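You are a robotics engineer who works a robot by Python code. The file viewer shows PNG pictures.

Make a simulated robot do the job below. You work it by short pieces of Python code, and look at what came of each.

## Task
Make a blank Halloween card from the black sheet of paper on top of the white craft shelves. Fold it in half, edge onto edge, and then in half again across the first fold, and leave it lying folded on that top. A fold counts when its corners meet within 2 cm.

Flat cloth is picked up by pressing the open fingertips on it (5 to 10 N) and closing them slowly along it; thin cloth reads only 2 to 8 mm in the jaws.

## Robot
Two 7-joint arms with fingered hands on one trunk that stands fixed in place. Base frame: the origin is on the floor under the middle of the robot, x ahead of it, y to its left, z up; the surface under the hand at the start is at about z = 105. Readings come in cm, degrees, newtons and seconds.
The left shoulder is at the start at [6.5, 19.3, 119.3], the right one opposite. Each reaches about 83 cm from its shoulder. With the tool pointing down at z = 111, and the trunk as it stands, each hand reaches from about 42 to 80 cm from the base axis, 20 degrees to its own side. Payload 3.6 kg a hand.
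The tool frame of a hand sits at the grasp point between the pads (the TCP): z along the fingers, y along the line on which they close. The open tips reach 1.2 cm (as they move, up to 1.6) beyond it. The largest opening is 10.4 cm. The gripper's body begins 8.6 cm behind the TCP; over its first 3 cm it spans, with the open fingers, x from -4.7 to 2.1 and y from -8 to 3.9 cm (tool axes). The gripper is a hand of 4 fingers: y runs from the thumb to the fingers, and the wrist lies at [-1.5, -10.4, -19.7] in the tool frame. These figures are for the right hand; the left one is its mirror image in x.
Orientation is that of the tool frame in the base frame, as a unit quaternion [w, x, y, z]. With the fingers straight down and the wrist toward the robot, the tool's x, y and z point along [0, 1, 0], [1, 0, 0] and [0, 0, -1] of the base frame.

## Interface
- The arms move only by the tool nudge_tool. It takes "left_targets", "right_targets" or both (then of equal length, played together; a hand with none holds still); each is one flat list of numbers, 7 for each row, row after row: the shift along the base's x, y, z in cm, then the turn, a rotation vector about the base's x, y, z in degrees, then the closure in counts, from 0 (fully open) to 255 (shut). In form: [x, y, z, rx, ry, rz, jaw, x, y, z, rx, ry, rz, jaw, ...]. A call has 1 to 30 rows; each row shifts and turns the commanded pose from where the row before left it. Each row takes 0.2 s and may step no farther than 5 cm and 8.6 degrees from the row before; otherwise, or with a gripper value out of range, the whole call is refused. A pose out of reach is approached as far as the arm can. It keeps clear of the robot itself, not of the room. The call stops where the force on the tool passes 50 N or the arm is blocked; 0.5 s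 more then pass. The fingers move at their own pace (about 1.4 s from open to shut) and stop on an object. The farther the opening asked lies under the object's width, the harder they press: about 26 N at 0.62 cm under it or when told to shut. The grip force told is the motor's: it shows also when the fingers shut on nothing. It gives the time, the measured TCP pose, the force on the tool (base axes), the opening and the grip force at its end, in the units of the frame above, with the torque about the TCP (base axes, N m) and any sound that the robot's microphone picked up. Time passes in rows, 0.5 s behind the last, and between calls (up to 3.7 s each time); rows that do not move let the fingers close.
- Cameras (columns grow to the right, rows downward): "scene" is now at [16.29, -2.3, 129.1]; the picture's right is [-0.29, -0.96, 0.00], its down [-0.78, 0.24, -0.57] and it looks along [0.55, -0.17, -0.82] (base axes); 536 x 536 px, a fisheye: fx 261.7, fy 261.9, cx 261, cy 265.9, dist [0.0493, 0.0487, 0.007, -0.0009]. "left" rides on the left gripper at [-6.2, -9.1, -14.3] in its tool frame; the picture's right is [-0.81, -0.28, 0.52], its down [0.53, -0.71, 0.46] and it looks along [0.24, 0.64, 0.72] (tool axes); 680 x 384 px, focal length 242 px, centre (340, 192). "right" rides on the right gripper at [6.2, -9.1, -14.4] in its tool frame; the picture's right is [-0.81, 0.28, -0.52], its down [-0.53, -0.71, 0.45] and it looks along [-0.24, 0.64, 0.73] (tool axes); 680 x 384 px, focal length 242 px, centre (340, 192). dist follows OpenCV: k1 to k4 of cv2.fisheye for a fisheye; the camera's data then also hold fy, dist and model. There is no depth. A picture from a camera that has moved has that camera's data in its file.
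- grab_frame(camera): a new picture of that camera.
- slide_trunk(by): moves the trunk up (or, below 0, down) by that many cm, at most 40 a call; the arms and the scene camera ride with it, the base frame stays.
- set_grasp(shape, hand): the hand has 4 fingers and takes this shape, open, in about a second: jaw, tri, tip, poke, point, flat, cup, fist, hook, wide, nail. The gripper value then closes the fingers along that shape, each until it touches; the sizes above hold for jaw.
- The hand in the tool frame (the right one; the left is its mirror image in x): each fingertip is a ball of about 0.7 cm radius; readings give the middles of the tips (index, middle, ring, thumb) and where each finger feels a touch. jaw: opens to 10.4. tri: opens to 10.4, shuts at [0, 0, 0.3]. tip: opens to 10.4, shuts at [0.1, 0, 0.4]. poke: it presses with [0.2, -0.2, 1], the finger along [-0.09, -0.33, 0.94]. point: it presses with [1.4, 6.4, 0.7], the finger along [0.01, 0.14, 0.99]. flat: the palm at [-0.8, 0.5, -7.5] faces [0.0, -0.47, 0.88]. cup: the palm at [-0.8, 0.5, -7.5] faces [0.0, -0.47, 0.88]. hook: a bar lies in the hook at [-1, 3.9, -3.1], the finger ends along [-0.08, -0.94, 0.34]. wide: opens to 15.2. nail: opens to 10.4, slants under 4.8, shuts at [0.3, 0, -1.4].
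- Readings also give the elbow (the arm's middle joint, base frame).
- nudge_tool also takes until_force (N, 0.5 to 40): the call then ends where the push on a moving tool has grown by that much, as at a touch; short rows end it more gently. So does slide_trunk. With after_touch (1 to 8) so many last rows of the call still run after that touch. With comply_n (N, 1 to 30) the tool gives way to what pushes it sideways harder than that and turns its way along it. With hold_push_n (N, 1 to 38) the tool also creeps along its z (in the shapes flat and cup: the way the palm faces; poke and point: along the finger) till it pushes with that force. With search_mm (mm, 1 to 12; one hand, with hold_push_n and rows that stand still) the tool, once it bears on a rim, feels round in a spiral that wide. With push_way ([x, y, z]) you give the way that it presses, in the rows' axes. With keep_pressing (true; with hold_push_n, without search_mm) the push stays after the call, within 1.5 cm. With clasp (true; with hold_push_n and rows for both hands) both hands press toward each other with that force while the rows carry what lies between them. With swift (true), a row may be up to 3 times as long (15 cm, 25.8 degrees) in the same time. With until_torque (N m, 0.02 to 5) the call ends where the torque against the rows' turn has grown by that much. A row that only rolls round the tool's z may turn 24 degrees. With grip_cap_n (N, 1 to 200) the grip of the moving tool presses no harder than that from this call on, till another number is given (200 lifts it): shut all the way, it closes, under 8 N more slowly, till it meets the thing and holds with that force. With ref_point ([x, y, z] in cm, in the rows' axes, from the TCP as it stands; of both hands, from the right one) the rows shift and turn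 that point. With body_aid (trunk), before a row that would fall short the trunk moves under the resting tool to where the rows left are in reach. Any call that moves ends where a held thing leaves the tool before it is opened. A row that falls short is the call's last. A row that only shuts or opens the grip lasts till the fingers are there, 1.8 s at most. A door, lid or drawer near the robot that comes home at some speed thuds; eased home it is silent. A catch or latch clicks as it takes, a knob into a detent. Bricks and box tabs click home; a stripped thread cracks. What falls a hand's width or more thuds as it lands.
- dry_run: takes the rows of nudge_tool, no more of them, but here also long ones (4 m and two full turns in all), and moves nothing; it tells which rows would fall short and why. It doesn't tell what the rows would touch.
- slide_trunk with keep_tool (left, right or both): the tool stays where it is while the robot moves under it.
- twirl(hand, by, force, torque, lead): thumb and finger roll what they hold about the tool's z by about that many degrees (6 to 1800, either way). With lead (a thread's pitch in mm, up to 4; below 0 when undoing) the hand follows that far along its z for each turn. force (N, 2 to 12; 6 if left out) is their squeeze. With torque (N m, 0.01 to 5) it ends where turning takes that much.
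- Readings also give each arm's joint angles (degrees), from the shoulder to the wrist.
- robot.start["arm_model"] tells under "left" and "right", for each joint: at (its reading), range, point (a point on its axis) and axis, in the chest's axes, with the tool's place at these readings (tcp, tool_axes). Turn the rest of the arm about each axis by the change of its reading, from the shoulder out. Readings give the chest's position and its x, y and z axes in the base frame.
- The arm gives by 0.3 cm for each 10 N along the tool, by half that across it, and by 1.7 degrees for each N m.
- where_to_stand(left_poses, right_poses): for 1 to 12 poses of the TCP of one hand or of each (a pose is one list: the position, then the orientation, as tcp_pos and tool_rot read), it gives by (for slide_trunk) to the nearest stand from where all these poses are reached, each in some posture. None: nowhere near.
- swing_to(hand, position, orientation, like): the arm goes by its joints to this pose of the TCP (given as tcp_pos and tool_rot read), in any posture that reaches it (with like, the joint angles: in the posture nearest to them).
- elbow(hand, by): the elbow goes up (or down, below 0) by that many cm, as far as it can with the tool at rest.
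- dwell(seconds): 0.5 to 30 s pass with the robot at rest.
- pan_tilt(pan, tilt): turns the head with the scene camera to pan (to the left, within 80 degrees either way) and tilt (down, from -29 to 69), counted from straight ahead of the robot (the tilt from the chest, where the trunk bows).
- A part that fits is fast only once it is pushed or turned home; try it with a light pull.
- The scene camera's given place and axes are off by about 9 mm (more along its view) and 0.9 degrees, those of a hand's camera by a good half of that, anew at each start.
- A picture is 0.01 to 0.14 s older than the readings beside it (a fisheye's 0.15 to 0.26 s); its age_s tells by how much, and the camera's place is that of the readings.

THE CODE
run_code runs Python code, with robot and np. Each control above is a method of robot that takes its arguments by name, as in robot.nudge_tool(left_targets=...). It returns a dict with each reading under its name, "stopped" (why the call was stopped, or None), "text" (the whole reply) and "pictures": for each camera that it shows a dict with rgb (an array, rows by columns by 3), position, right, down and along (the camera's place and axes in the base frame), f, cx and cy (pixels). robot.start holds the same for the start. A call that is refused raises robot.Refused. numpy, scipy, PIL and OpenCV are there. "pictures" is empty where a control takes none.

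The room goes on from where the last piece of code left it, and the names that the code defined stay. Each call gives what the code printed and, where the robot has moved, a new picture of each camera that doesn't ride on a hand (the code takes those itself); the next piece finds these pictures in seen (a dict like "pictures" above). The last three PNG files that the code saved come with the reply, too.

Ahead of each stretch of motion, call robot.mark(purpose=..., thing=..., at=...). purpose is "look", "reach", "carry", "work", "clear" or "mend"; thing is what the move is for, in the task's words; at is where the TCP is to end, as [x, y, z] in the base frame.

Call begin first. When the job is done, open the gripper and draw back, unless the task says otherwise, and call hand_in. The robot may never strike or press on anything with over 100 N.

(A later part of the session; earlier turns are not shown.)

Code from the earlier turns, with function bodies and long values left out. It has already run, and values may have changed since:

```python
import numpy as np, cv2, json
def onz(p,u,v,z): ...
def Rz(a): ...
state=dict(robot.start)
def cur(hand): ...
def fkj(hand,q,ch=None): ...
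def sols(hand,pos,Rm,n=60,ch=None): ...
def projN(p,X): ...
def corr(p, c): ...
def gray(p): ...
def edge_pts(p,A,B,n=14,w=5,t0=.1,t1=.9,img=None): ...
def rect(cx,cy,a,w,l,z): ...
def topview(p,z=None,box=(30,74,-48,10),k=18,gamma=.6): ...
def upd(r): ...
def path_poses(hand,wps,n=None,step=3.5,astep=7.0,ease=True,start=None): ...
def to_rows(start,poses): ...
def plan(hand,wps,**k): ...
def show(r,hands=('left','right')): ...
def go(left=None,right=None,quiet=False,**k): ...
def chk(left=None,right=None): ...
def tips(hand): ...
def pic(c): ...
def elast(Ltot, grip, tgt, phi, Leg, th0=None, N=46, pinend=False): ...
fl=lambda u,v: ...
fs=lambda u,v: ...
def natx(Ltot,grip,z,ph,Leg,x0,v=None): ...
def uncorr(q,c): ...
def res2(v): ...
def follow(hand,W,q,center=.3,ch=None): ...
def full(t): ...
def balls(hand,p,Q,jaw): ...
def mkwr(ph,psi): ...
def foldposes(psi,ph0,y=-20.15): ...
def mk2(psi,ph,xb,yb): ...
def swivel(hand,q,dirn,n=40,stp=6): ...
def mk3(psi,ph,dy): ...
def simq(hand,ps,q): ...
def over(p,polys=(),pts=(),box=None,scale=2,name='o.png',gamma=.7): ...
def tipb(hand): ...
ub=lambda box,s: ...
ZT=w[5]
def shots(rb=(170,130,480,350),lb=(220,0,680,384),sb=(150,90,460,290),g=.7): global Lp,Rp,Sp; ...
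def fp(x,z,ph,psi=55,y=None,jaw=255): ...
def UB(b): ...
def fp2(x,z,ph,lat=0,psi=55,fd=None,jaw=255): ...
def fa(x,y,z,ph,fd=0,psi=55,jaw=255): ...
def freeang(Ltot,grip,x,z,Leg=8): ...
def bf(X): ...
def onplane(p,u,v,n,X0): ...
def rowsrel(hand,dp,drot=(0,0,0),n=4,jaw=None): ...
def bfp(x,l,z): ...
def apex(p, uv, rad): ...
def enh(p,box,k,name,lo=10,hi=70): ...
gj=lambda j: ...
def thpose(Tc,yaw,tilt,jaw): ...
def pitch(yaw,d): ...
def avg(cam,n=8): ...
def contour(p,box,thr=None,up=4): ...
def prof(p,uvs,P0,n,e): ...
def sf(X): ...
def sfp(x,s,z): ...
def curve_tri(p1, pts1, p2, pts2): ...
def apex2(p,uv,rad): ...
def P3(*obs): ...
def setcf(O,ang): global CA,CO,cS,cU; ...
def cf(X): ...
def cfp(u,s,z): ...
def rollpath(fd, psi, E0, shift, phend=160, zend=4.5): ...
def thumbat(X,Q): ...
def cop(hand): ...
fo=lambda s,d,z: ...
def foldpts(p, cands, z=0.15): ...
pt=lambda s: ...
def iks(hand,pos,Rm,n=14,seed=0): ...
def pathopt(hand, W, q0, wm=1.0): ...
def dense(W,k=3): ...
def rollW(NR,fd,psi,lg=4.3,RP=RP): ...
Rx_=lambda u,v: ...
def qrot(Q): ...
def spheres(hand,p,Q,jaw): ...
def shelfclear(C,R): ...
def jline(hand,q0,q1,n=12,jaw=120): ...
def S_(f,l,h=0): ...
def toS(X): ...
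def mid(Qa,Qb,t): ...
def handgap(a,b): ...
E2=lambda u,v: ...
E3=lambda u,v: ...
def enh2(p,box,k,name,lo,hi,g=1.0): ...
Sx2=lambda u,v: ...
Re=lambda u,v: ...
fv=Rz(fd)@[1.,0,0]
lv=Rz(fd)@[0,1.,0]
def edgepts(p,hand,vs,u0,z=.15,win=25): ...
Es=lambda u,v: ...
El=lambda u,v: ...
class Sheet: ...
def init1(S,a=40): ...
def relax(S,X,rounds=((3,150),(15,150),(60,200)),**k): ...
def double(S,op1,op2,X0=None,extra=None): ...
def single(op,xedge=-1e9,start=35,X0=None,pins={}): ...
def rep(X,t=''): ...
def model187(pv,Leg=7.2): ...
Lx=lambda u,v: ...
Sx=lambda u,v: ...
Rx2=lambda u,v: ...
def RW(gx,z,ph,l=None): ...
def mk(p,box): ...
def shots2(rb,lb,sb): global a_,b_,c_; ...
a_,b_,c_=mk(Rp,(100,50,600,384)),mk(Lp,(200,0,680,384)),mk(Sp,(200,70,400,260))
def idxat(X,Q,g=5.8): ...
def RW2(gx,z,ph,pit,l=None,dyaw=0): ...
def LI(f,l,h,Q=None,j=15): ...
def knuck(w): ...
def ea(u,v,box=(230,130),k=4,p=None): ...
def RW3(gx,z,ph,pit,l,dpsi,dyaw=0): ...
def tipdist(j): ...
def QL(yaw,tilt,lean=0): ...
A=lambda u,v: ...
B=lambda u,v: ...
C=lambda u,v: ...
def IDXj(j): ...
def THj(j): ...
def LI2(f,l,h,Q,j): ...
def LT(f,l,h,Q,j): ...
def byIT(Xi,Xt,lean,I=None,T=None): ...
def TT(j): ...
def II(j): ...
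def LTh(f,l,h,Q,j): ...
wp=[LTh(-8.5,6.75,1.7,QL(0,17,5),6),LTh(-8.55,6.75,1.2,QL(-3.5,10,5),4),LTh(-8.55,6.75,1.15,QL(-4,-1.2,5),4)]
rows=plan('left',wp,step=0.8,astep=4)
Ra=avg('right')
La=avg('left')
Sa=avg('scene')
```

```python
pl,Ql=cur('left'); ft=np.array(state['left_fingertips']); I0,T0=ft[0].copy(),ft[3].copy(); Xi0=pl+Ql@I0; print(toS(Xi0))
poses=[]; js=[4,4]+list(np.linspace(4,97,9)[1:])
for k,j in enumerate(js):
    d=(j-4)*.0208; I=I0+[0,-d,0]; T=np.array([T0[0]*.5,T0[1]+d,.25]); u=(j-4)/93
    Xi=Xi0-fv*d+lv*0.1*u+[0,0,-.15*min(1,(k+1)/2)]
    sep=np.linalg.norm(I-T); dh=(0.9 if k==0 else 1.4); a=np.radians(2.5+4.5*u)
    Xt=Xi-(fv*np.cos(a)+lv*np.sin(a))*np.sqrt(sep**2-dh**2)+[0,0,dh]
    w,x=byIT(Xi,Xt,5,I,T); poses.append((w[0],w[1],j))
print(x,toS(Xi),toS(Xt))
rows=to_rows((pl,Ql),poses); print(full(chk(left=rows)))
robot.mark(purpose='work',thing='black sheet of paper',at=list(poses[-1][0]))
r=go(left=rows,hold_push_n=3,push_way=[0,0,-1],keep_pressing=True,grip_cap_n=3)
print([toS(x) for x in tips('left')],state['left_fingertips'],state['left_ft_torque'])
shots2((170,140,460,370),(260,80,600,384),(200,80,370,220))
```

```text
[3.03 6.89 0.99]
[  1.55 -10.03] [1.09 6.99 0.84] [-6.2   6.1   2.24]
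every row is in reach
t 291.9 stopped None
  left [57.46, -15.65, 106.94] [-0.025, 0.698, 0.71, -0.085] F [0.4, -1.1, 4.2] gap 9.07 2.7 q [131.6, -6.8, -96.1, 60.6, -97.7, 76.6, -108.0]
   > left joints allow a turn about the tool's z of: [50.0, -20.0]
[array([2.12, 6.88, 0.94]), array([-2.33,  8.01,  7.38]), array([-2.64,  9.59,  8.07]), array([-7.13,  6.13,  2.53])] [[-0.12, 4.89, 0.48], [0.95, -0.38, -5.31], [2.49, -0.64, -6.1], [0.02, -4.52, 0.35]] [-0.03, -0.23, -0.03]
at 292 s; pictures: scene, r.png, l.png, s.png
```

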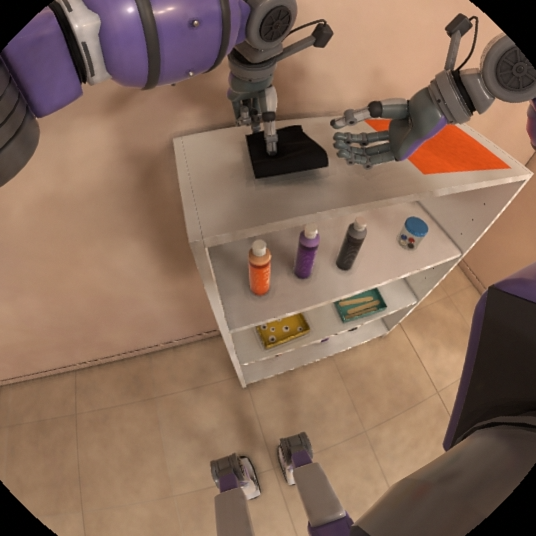

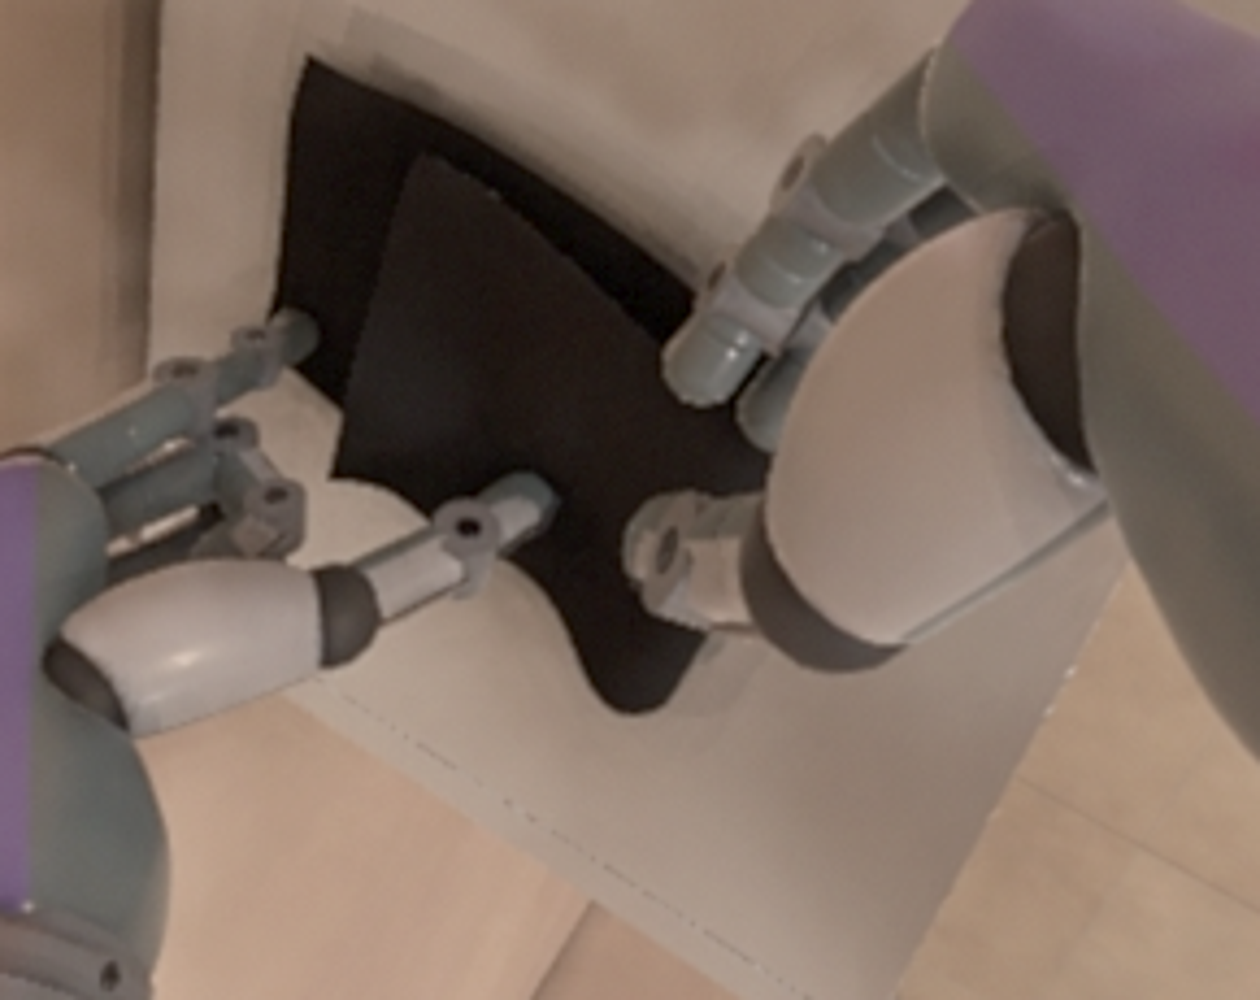

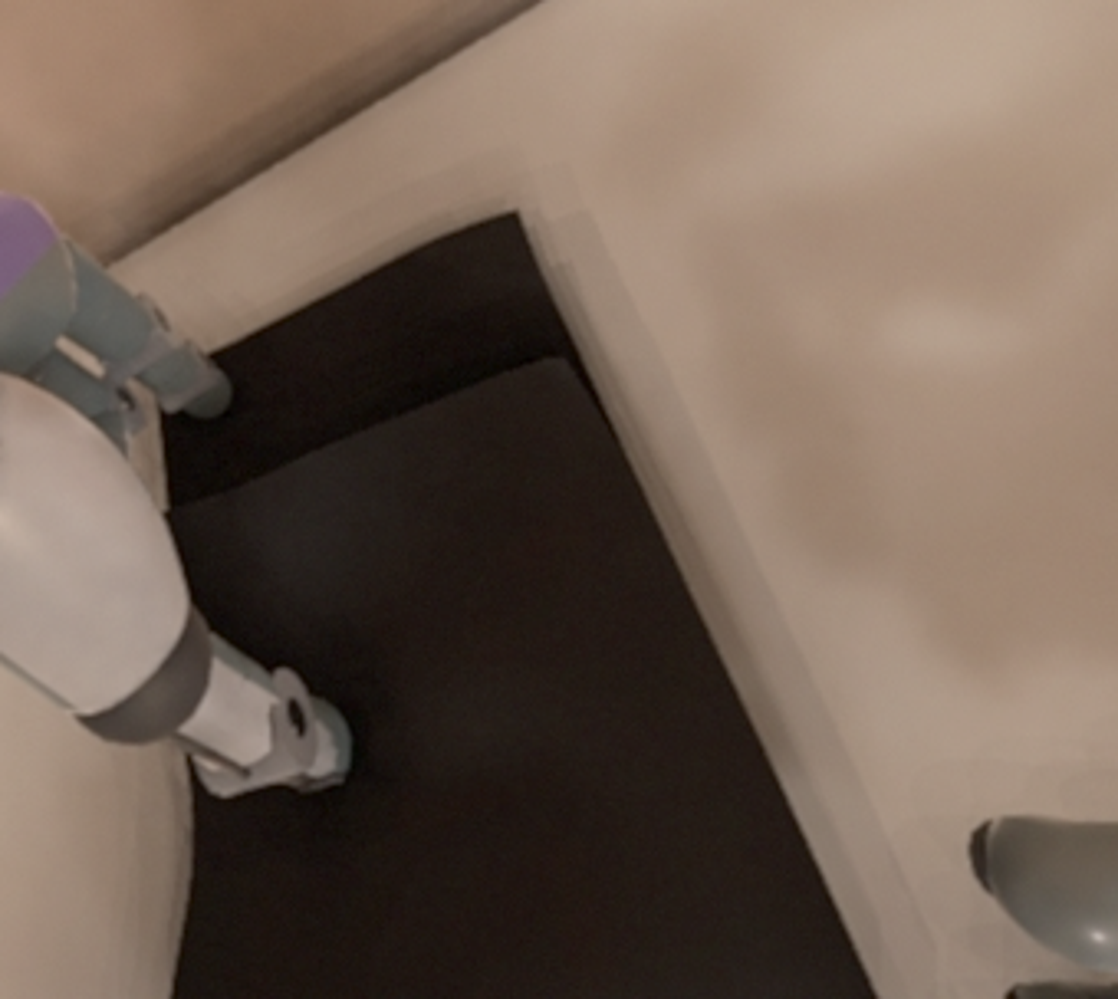

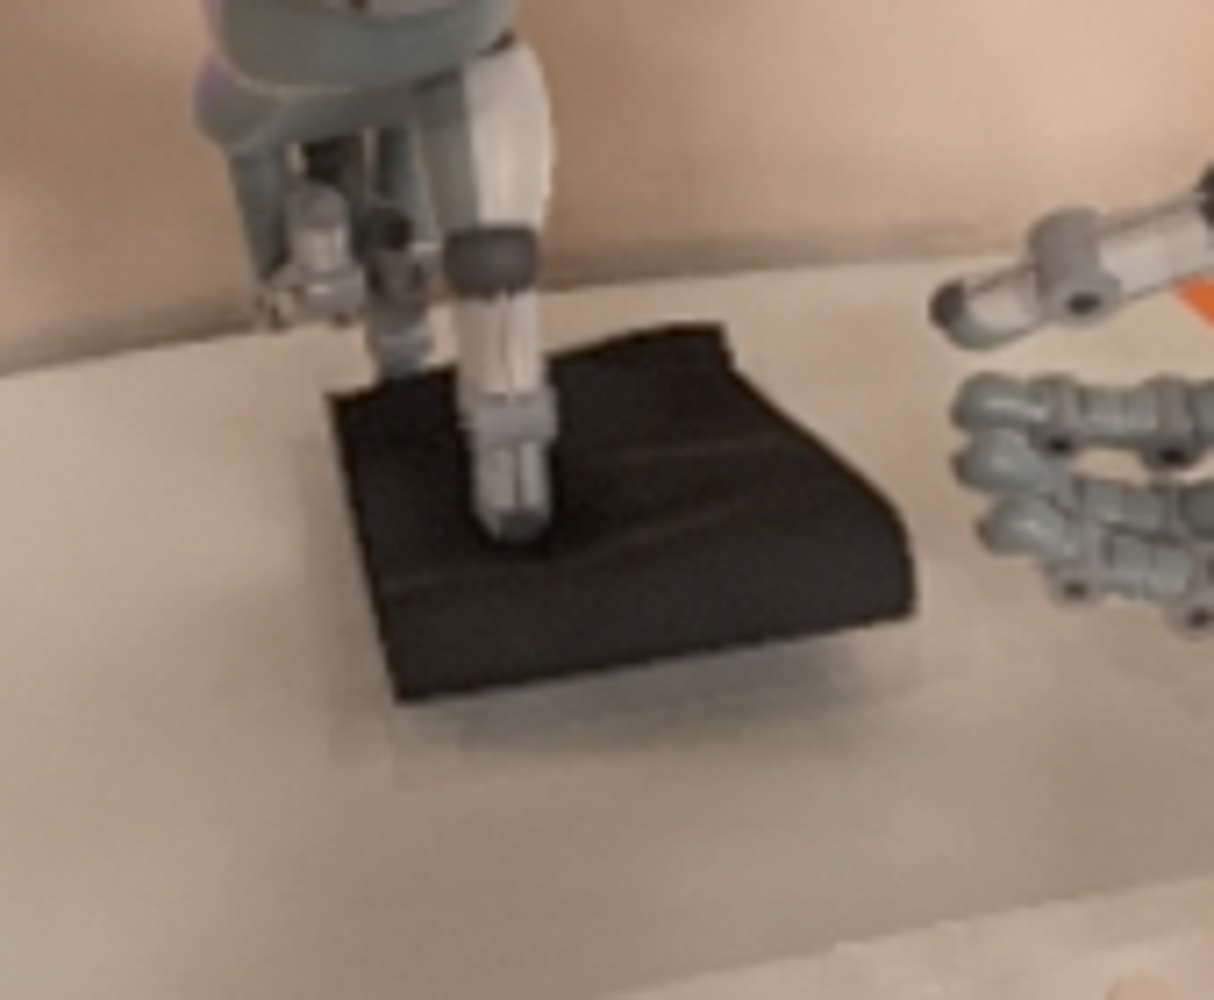

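```python
for nm,obs in [('flap NL',[a_(420,153),b_(562,357)]),('NR',[a_(309,56),b_(518,211),c_(720,324)]),('FL',[a_(331,477),c_(326,397)])]:
    X,e=P3(*obs); print(nm,toS(X),e)
r=upd(robot.dwell(seconds=0.5)); print([toS(x) for x in tips('left')],state['left_fingertips'],state['left_finger_gap'],state['left_grip_force'],state['left_mean force'])
shots2((170,140,460,370),(260,80,600,384),(200,80,370,220))
```

```text
flap NL [-1.71 -1.45  2.33] [0.06, 0.06]
NR [ 2.29 -2.2   2.  ] [0.09, 0.05, 0.11]
FL [-1.33  9.36  2.56] [0.02, 0.02]
[array([2.12, 6.89, 0.94]), array([-2.33,  7.99,  7.38]), array([-2.64,  9.57,  8.07]), array([-7.13,  6.13,  2.53])] [[-0.12, 4.89, 0.48], [0.95, -0.38, -5.31], [2.49, -0.64, -6.1], [0.02, -4.52, 0.35]] 9.07 3.2 [0.35, -0.52, 4.69]
at 293 s; pictures: scene, r.png, l.png, s.png
```

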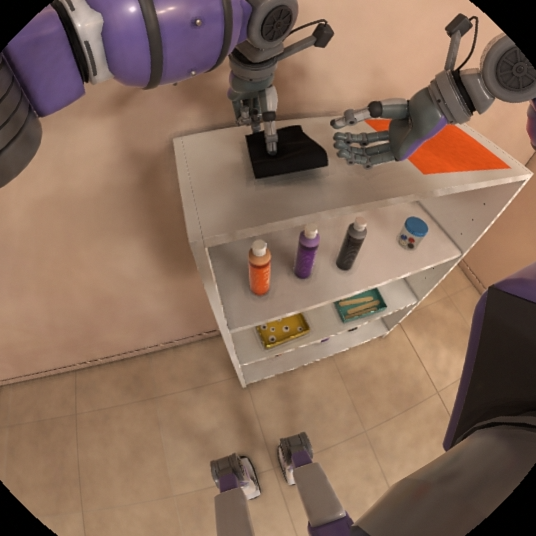

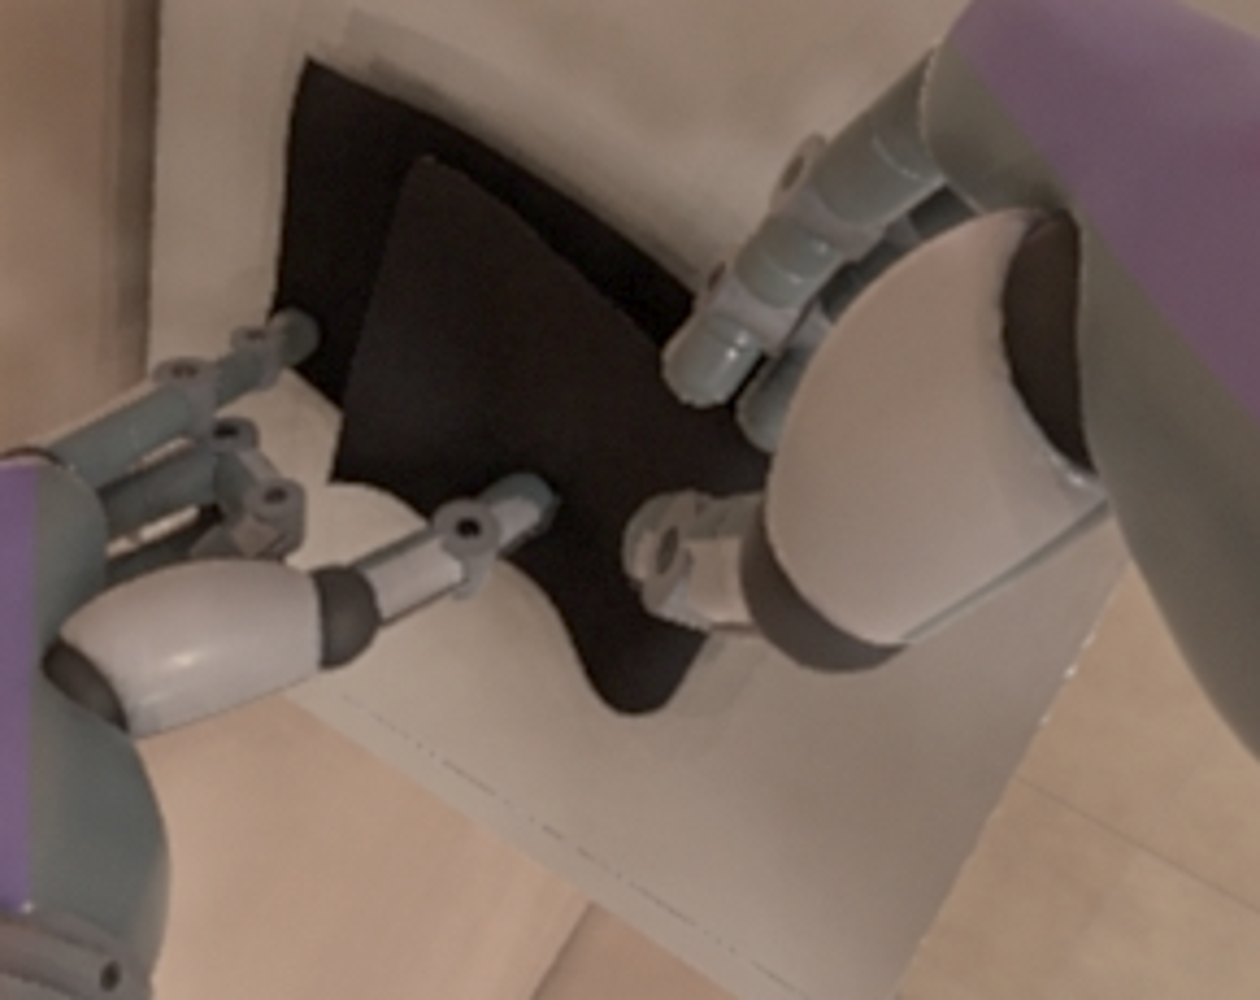

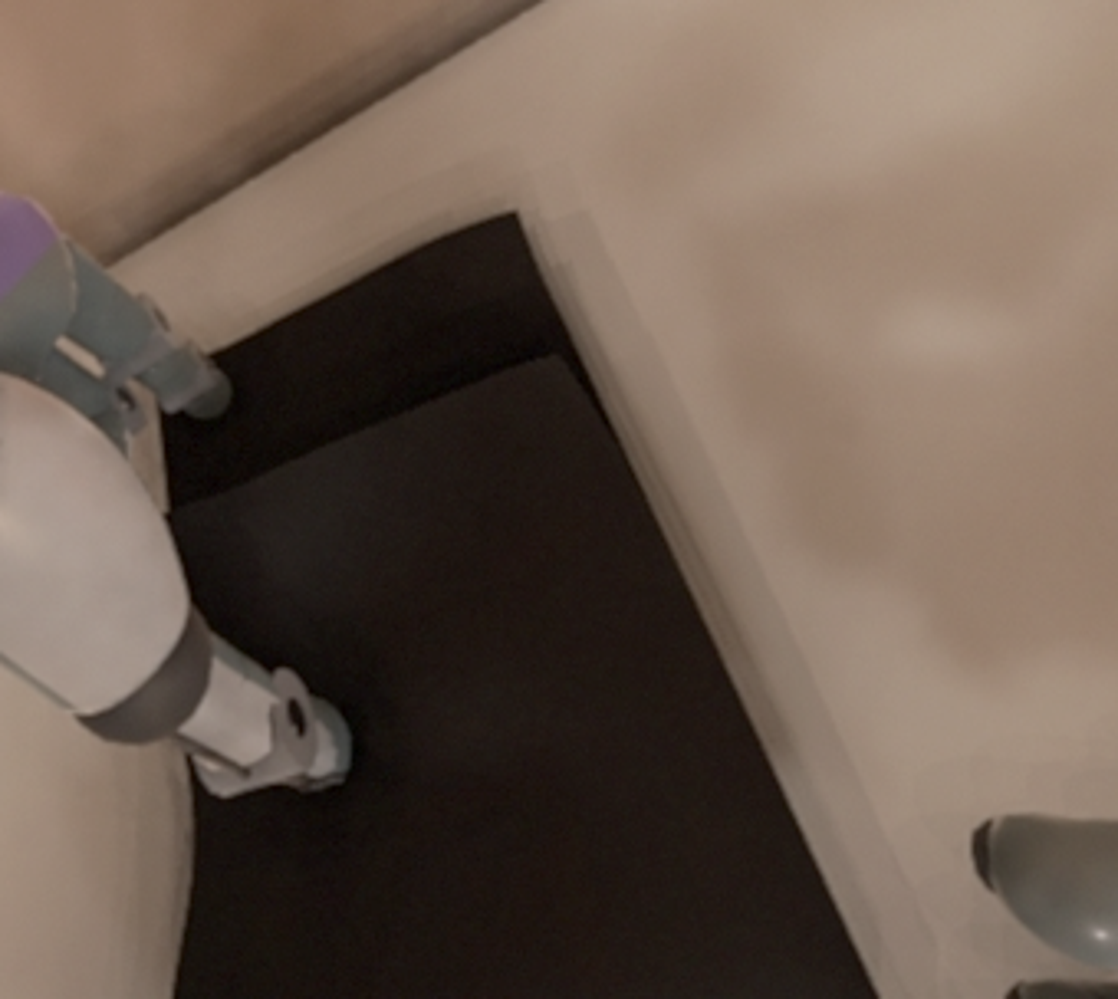

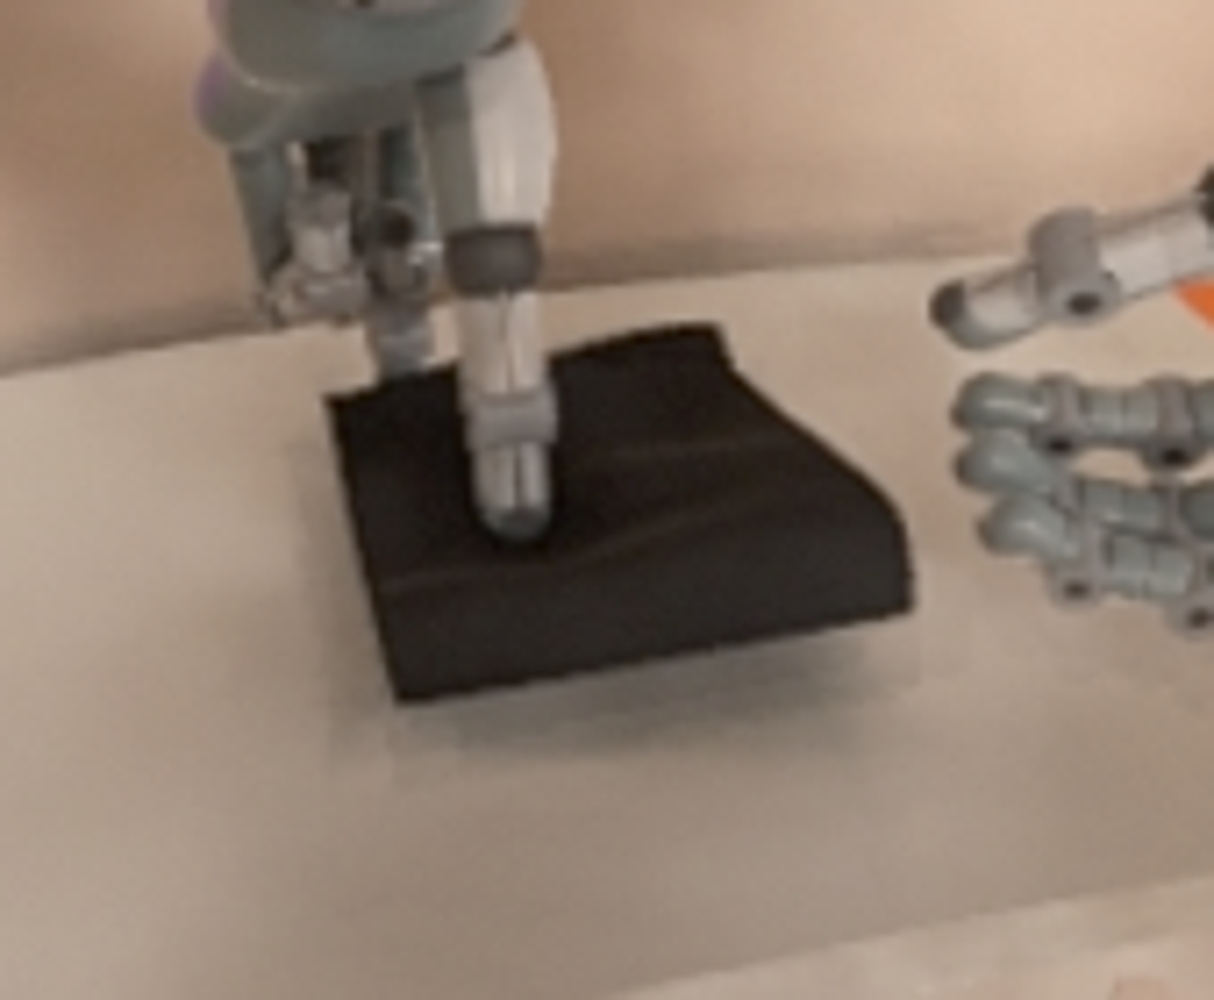

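```python
pl,Ql=cur('left'); ft=np.array(state['left_fingertips']); I0,T0=ft[0].copy(),ft[3].copy(); Xi0=pl+Ql@I0; print(toS(Xi0))
ds=[0,0,0]+list(np.linspace(0,1.7,9)[1:]); poses=[]
j_now=4+(11.35-9.41)/.0416; print(j_now)
for k,d in enumerate(ds):
    I=I0*[1,1,0]+[0,-d,.42]; T=T0*[1,1,0]+[0,d,.32]; u=d/1.7
    Xi=Xi0+fv*0.7*u+[0,0,-.02]
    sep=np.linalg.norm(I-T); dh=[1.1,.7,.5][k] if k<3 else .5
    Xt=Xi-fv*np.sqrt(sep**2-dh**2-(.75+.3*u)**2)-lv*(.75+.3*u)+[0,0,dh]
    w,x=byIT(Xi,Xt,5,I,T); poses.append((w[0],w[1],j_now+2*d/.0416))
print(x,toS(Xi),toS(Xt),poses[-1][2])
rows=to_rows((pl,Ql),poses); print(full(chk(left=rows)))
```

```text
[2.12 6.89 0.94]
50.63461538461537
[ 6.86 -3.95] [2.82 6.89 0.92] [-3.08  5.84  1.42] 132.36538461538458
every row is in reach
at 293 s; pictures: scene
```

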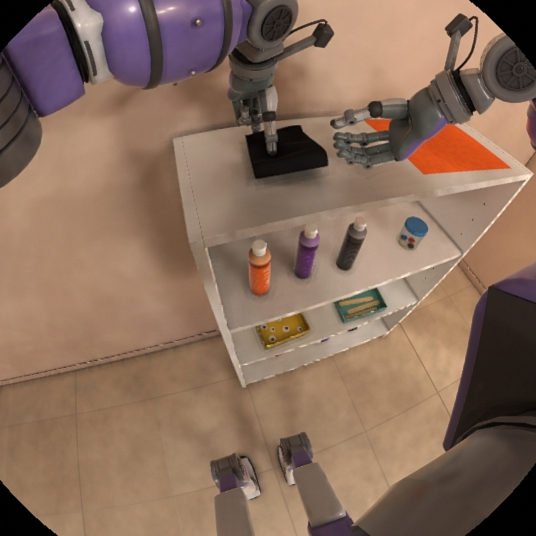

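```python
robot.mark(purpose='work',thing='black sheet of paper',at=list(poses[-1][0]))
r=go(left=rows,hold_push_n=6,push_way=[0,0,-1],keep_pressing=True,grip_cap_n=10)
print([toS(x) for x in tips('left')],state['left_fingertips'],state['left_ft_torque'])
shots2((170,140,460,370),(260,80,600,384),(200,80,370,220))
```

```text
t 295.2 stopped None
  left [59.73, -15.97, 106.28] [0.006, 0.663, 0.747, -0.058] F [0.1, -0.7, 1.0] gap 3.76 4.2 q [131.2, -9.6, -98.8, 57.1, -102.2, 75.4, -101.8]
   > left joints allow a turn about the tool's z of: [50.0, -20.0]
[array([1.66, 6.68, 1.15]), array([-0.59,  7.72,  6.5 ]), array([-1.12,  9.3 ,  7.2 ]), array([-2.44,  5.96,  1.5 ])] [[-0.17, 2.03, 0.22], [0.85, -0.38, -5.07], [2.44, -0.64, -5.89], [-0.05, -2.15, 0.18]] [0.02, 0.01, 0.04]
at 295 s; pictures: scene, r.png, l.png, s.png
```

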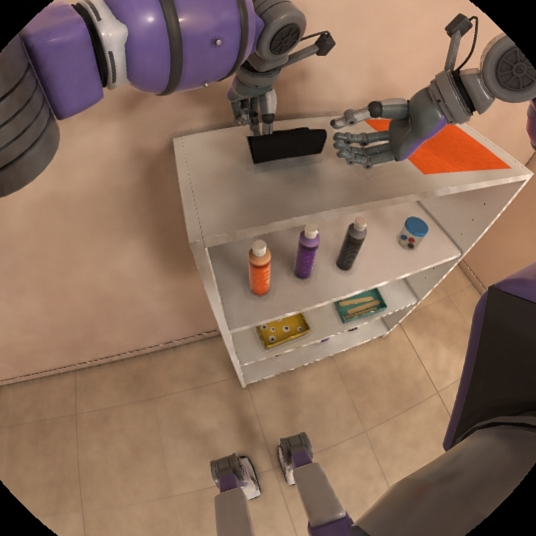

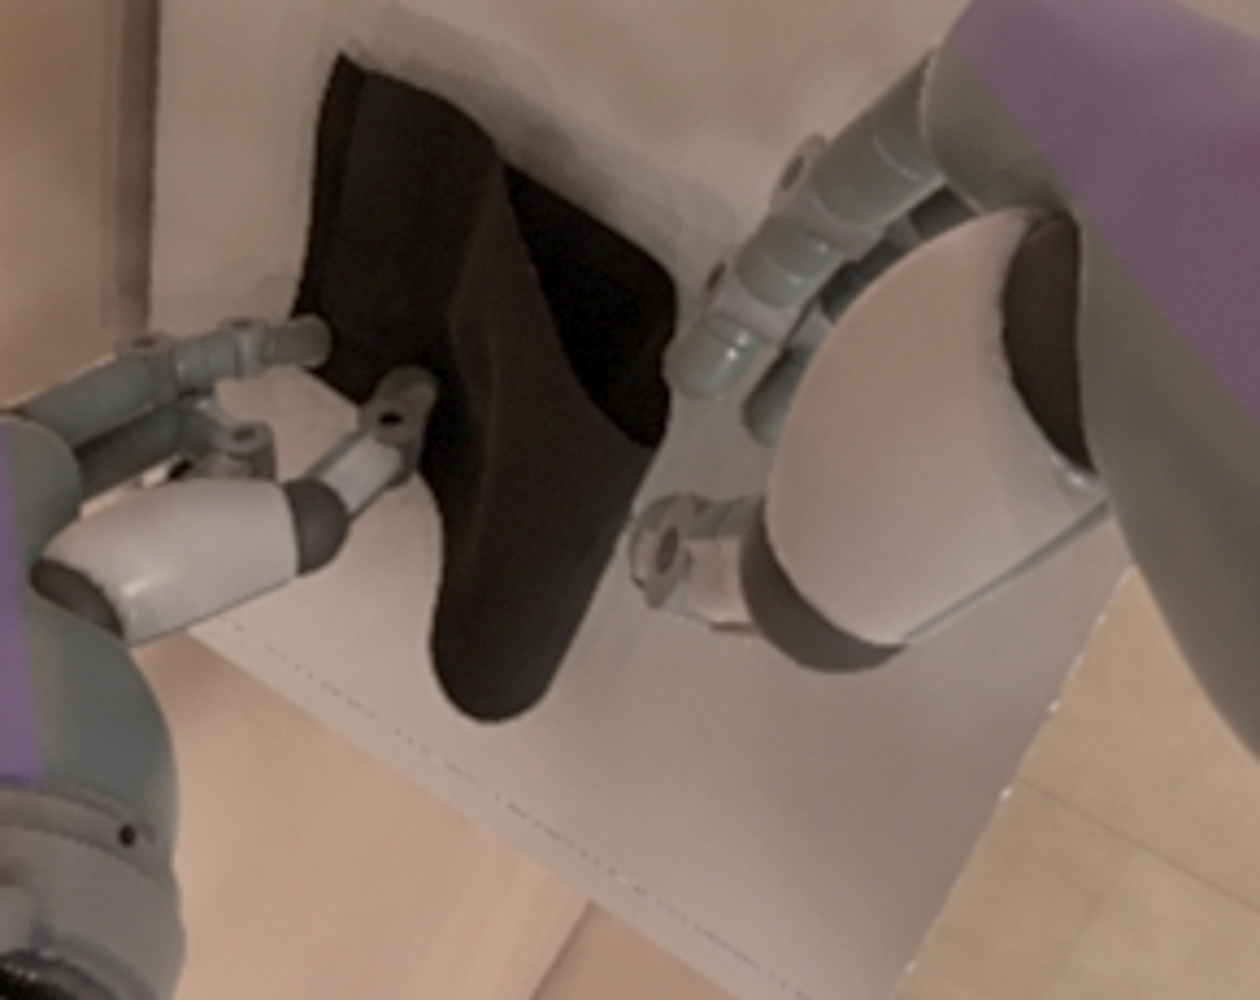

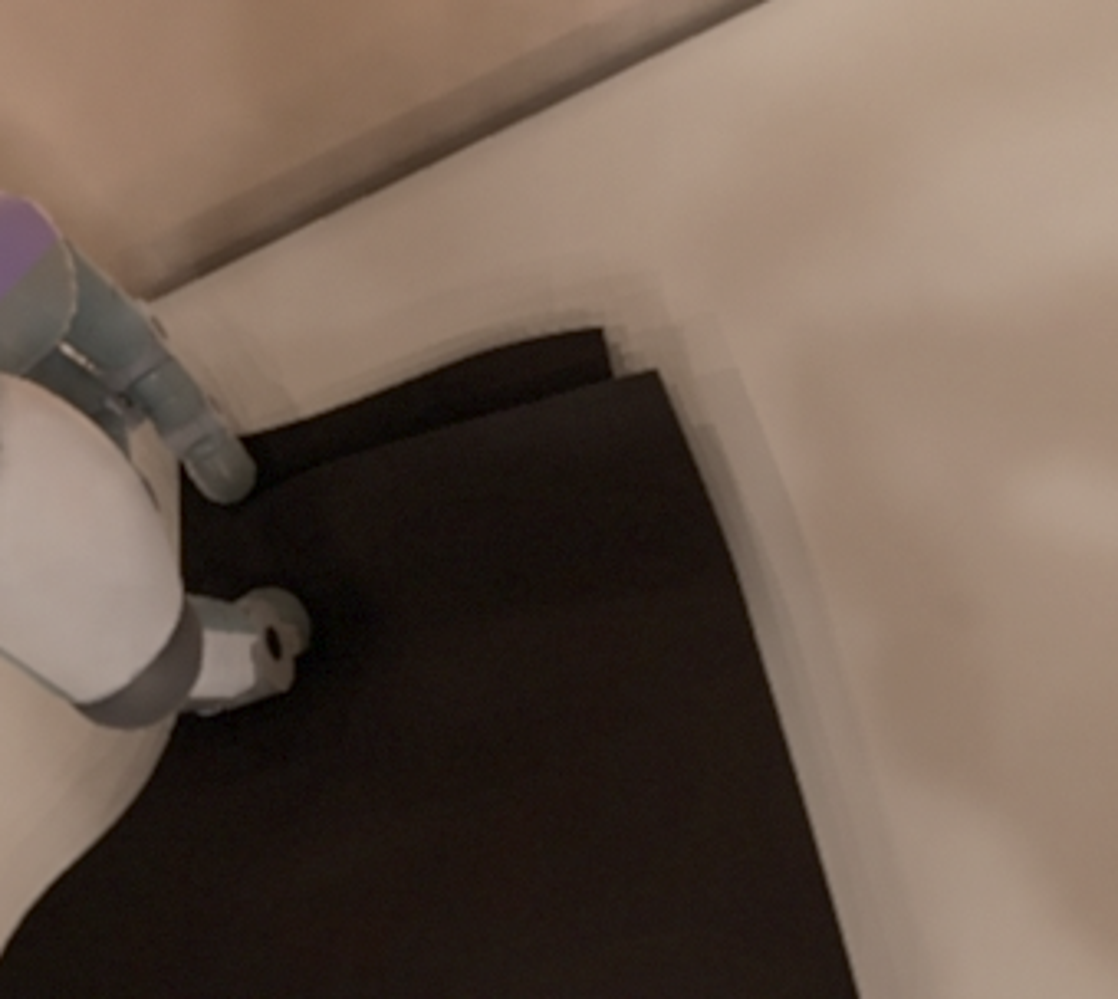

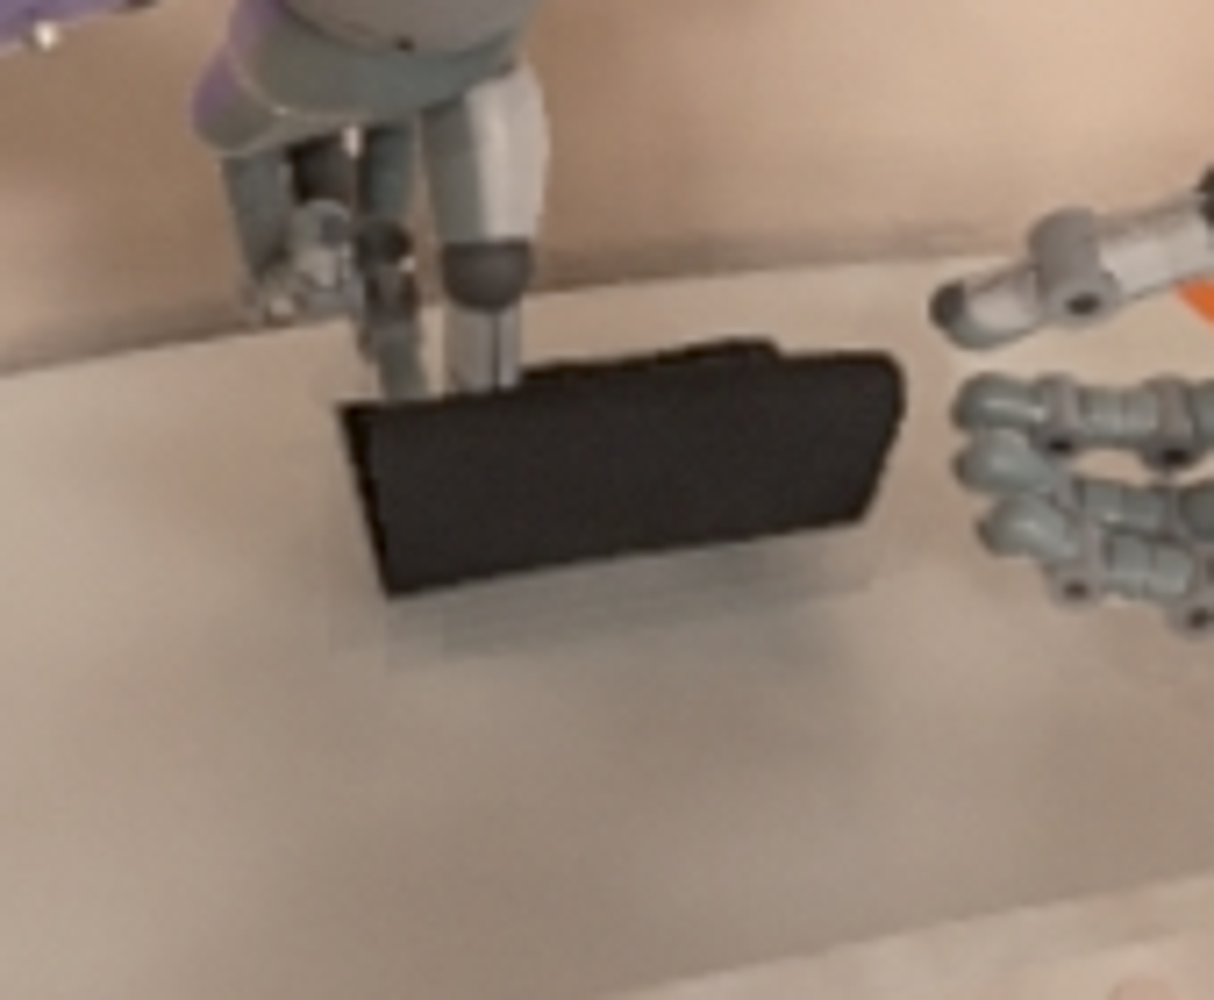

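```python
for nm,obs in [('flap NL',[a_(365,70),b_(656,370)]),('NR',[a_(343,53),b_(601,328)])]:
    X,e=P3(*obs); print(nm,toS(X),e)
for uv in [(292,315),(312,200),(305,372),(360,405),(425,470),(440,560),(432,660),(490,722),(548,690),(655,445),(678,300),(500,158)]: print(uv,[toS(onz(*a_(*uv),ZT+h)) for h in (0.3,1.5,3,4.5,6)])
for uv in [(242,436),(182,460),(182,590),(255,490),(400,440),(170,740),(30,915),(745,600),(858,995)]: print(uv,[toS(onz(*b_(*uv),ZT+h)) for h in (0.3,1.5,3,4.5,6)])
for uv in [(336,405),(390,602),(862,520),(905,385),(770,340)]: print(uv,[toS(onz(*c_(*uv),ZT+h)) for h in (0.3,1.5,3,4.5,6)])
Ra=avg('right'); La=avg('left'); Sa=avg('scene')
enh2(Ra,(200,140,380,320),5,'r.png',5,80,.8); enh2(La,(270,140,540,384),4,'l.png',5,80,.8); enh2(Sa,(225,100,340,195),10,'s.png',5,80,.8)
```

```text
flap NL [-0.02 -2.95  2.7 ] [0.12, 0.12]
NR [ 1.76 -2.45  1.53] [0.02, 0.02]
(292, 315) [array([2.85, 7.03, 0.3 ]), array([1.86, 5.9 , 1.5 ]), array([0.63, 4.49, 3.  ]), array([-0.6 ,  3.08,  4.5 ]), array([-1.84,  1.67,  6.  ])]
(312, 200) [array([2.9 , 2.93, 0.3 ]), array([1.91, 2.02, 1.5 ]), array([0.68, 0.89, 3.  ]), array([-0.56, -0.23,  4.5 ]), array([-1.8 , -1.36,  6.  ])]
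(305, 372) [array([1.98, 8.72, 0.3 ]), array([1.05, 7.5 , 1.5 ]), array([-0.13,  5.97,  3.  ]), array([-1.3 ,  4.45,  4.5 ]), array([-2.48,  2.92,  6.  ])]
(360, 405) [array([-0.21,  8.63,  0.3 ]), array([-1.03,  7.41,  1.5 ]), array([-2.05,  5.89,  3.  ]), array([-3.07,  4.37,  4.5 ]), array([-4.1 ,  2.86,  6.  ])]
(425, 470) [array([-2.93,  9.42,  0.3 ]), array([-3.6 ,  8.16,  1.5 ]), array([-4.44,  6.59,  3.  ]), array([-5.28,  5.01,  4.5 ]), array([-6.12,  3.44,  6.  ])]
(440, 560) [array([-4.27, 12.28,  0.3 ]), array([-4.86, 10.86,  1.5 ]), array([-5.61,  9.09,  3.  ]), array([-6.36,  7.32,  4.5 ]), array([-7.1 ,  5.56,  6.  ])]
(432, 660) [array([-5.02, 16.34,  0.3 ]), array([-5.58, 14.7 ,  1.5 ]), array([-6.27, 12.65,  3.  ]), array([-6.97, 10.61,  4.5 ]), array([-7.66,  8.56,  6.  ])]
(490, 722) [array([-7.62, 17.19,  0.3 ]), array([-8.04, 15.5 ,  1.5 ]), array([-8.55, 13.4 ,  3.  ]), array([-9.07, 11.29,  4.5 ]), array([-9.59,  9.19,  6.  ])]
(548, 690) [array([-9.05, 14.37,  0.3 ]), array([-9.38, 12.84,  1.5 ]), array([-9.8 , 10.93,  3.  ]), array([-10.22,   9.01,   4.5 ]), array([-10.64,   7.1 ,   6.  ])]
(655, 445) [array([-9.34,  4.09,  0.3 ]), array([-9.66,  3.12,  1.5 ]), array([-10.06,   1.91,   3.  ]), array([-10.46,   0.7 ,   4.5 ]), array([-10.86,  -0.5 ,   6.  ])]
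(678, 300) [array([-8.5 , -0.19,  0.3 ]), array([-8.87, -0.93,  1.5 ]), array([-9.32, -1.84,  3.  ]), array([-9.78, -2.76,  4.5 ]), array([-10.24,  -3.67,   6.  ])]
(500, 158) [array([-2.62, -1.29,  0.3 ]), array([-3.31, -1.97,  1.5 ]), array([-4.17, -2.81,  3.  ]), array([-5.03, -3.65,  4.5 ]), array([-5.89, -4.49,  6.  ])]
(242, 436) [array([2.77, 6.63, 0.3 ]), array([2.07, 6.12, 1.5 ]), array([1.19, 5.48, 3.  ]), array([0.32, 4.85, 4.5 ]), array([-0.56,  4.22,  6.  ])]
(182, 460) [array([2.66, 8.47, 0.3 ]), array([1.97, 7.83, 1.5 ]), array([1.1 , 7.04, 3.  ]), array([0.23, 6.24, 4.5 ]), array([-0.63,  5.45,  6.  ])]
(182, 590) [array([-0.87,  8.75,  0.3 ]), array([-1.32,  8.09,  1.5 ]), array([-1.88,  7.28,  3.  ]), array([-2.44,  6.46,  4.5 ]), array([-2.99,  5.64,  6.  ])]
(255, 490) [array([1.15, 6.46, 0.3 ]), array([0.56, 5.96, 1.5 ]), array([-0.18,  5.34,  3.  ]), array([-0.91,  4.72,  4.5 ]), array([-1.64,  4.1 ,  6.  ])]
(400, 440) [array([1.26, 2.55, 0.3 ]), array([0.66, 2.33, 1.5 ]), array([-0.08,  2.05,  3.  ]), array([-0.82,  1.77,  4.5 ]), array([-1.57,  1.49,  6.  ])]
(170, 740) [array([-4.21,  9.33,  0.3 ]), array([-4.43,  8.64,  1.5 ]), array([-4.7 ,  7.77,  3.  ]), array([-4.96,  6.9 ,  4.5 ]), array([-5.23,  6.03,  6.  ])]
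(30, 915) [array([-7.14, 13.13,  0.3 ]), array([-7.15, 12.17,  1.5 ]), array([-7.16, 10.97,  3.  ]), array([-7.17,  9.77,  4.5 ]), array([-7.19,  8.57,  6.  ])]
(745, 600) [array([-3.98, -2.96,  0.3 ]), array([-4.21, -2.8 ,  1.5 ]), array([-4.5, -2.6,  3. ]), array([-4.79, -2.4 ,  4.5 ]), array([-5.08, -2.2 ,  6.  ])]
(858, 995) [array([-9.72, -2.12,  0.3 ]), array([-9.55, -2.01,  1.5 ]), array([-9.34, -1.89,  3.  ]), array([-9.13, -1.76,  4.5 ]), array([-8.92, -1.63,  6.  ])]
(336, 405) [array([2.65, 8.48, 0.3 ]), array([0.27, 8.87, 1.5 ]), array([-2.7 ,  9.36,  3.  ]), array([-5.67,  9.85,  4.5 ]), array([-8.64, 10.33,  6.  ])]
(390, 602) [array([-7.67,  9.11,  0.3 ]), array([-9.54,  9.47,  1.5 ]), array([-11.86,   9.92,   3.  ]), array([-14.19,  10.37,   4.5 ]), array([-16.52,  10.82,   6.  ])]
(862, 520) [array([-6.14, -3.31,  0.3 ]), array([-8.08, -2.33,  1.5 ]), array([-10.5 ,  -1.11,   3.  ]), array([-12.92,   0.12,   4.5 ]), array([-15.34,   1.34,   6.  ])]
(905, 385) [array([ 1.04, -7.61,  0.3 ]), array([-1.26, -6.41,  1.5 ]), array([-4.13, -4.92,  3.  ]), array([-7.  , -3.43,  4.5 ]), array([-9.87, -1.93,  6.  ])]
(770, 340) [array([ 4.37, -4.72,  0.3 ]), array([ 1.91, -3.67,  1.5 ]), array([-1.17, -2.36,  3.  ]), array([-4.25, -1.04,  4.5 ]), array([-7.33,  0.27,  6.  ])]
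at 295 s; pictures: r.png, l.png, s.png
```

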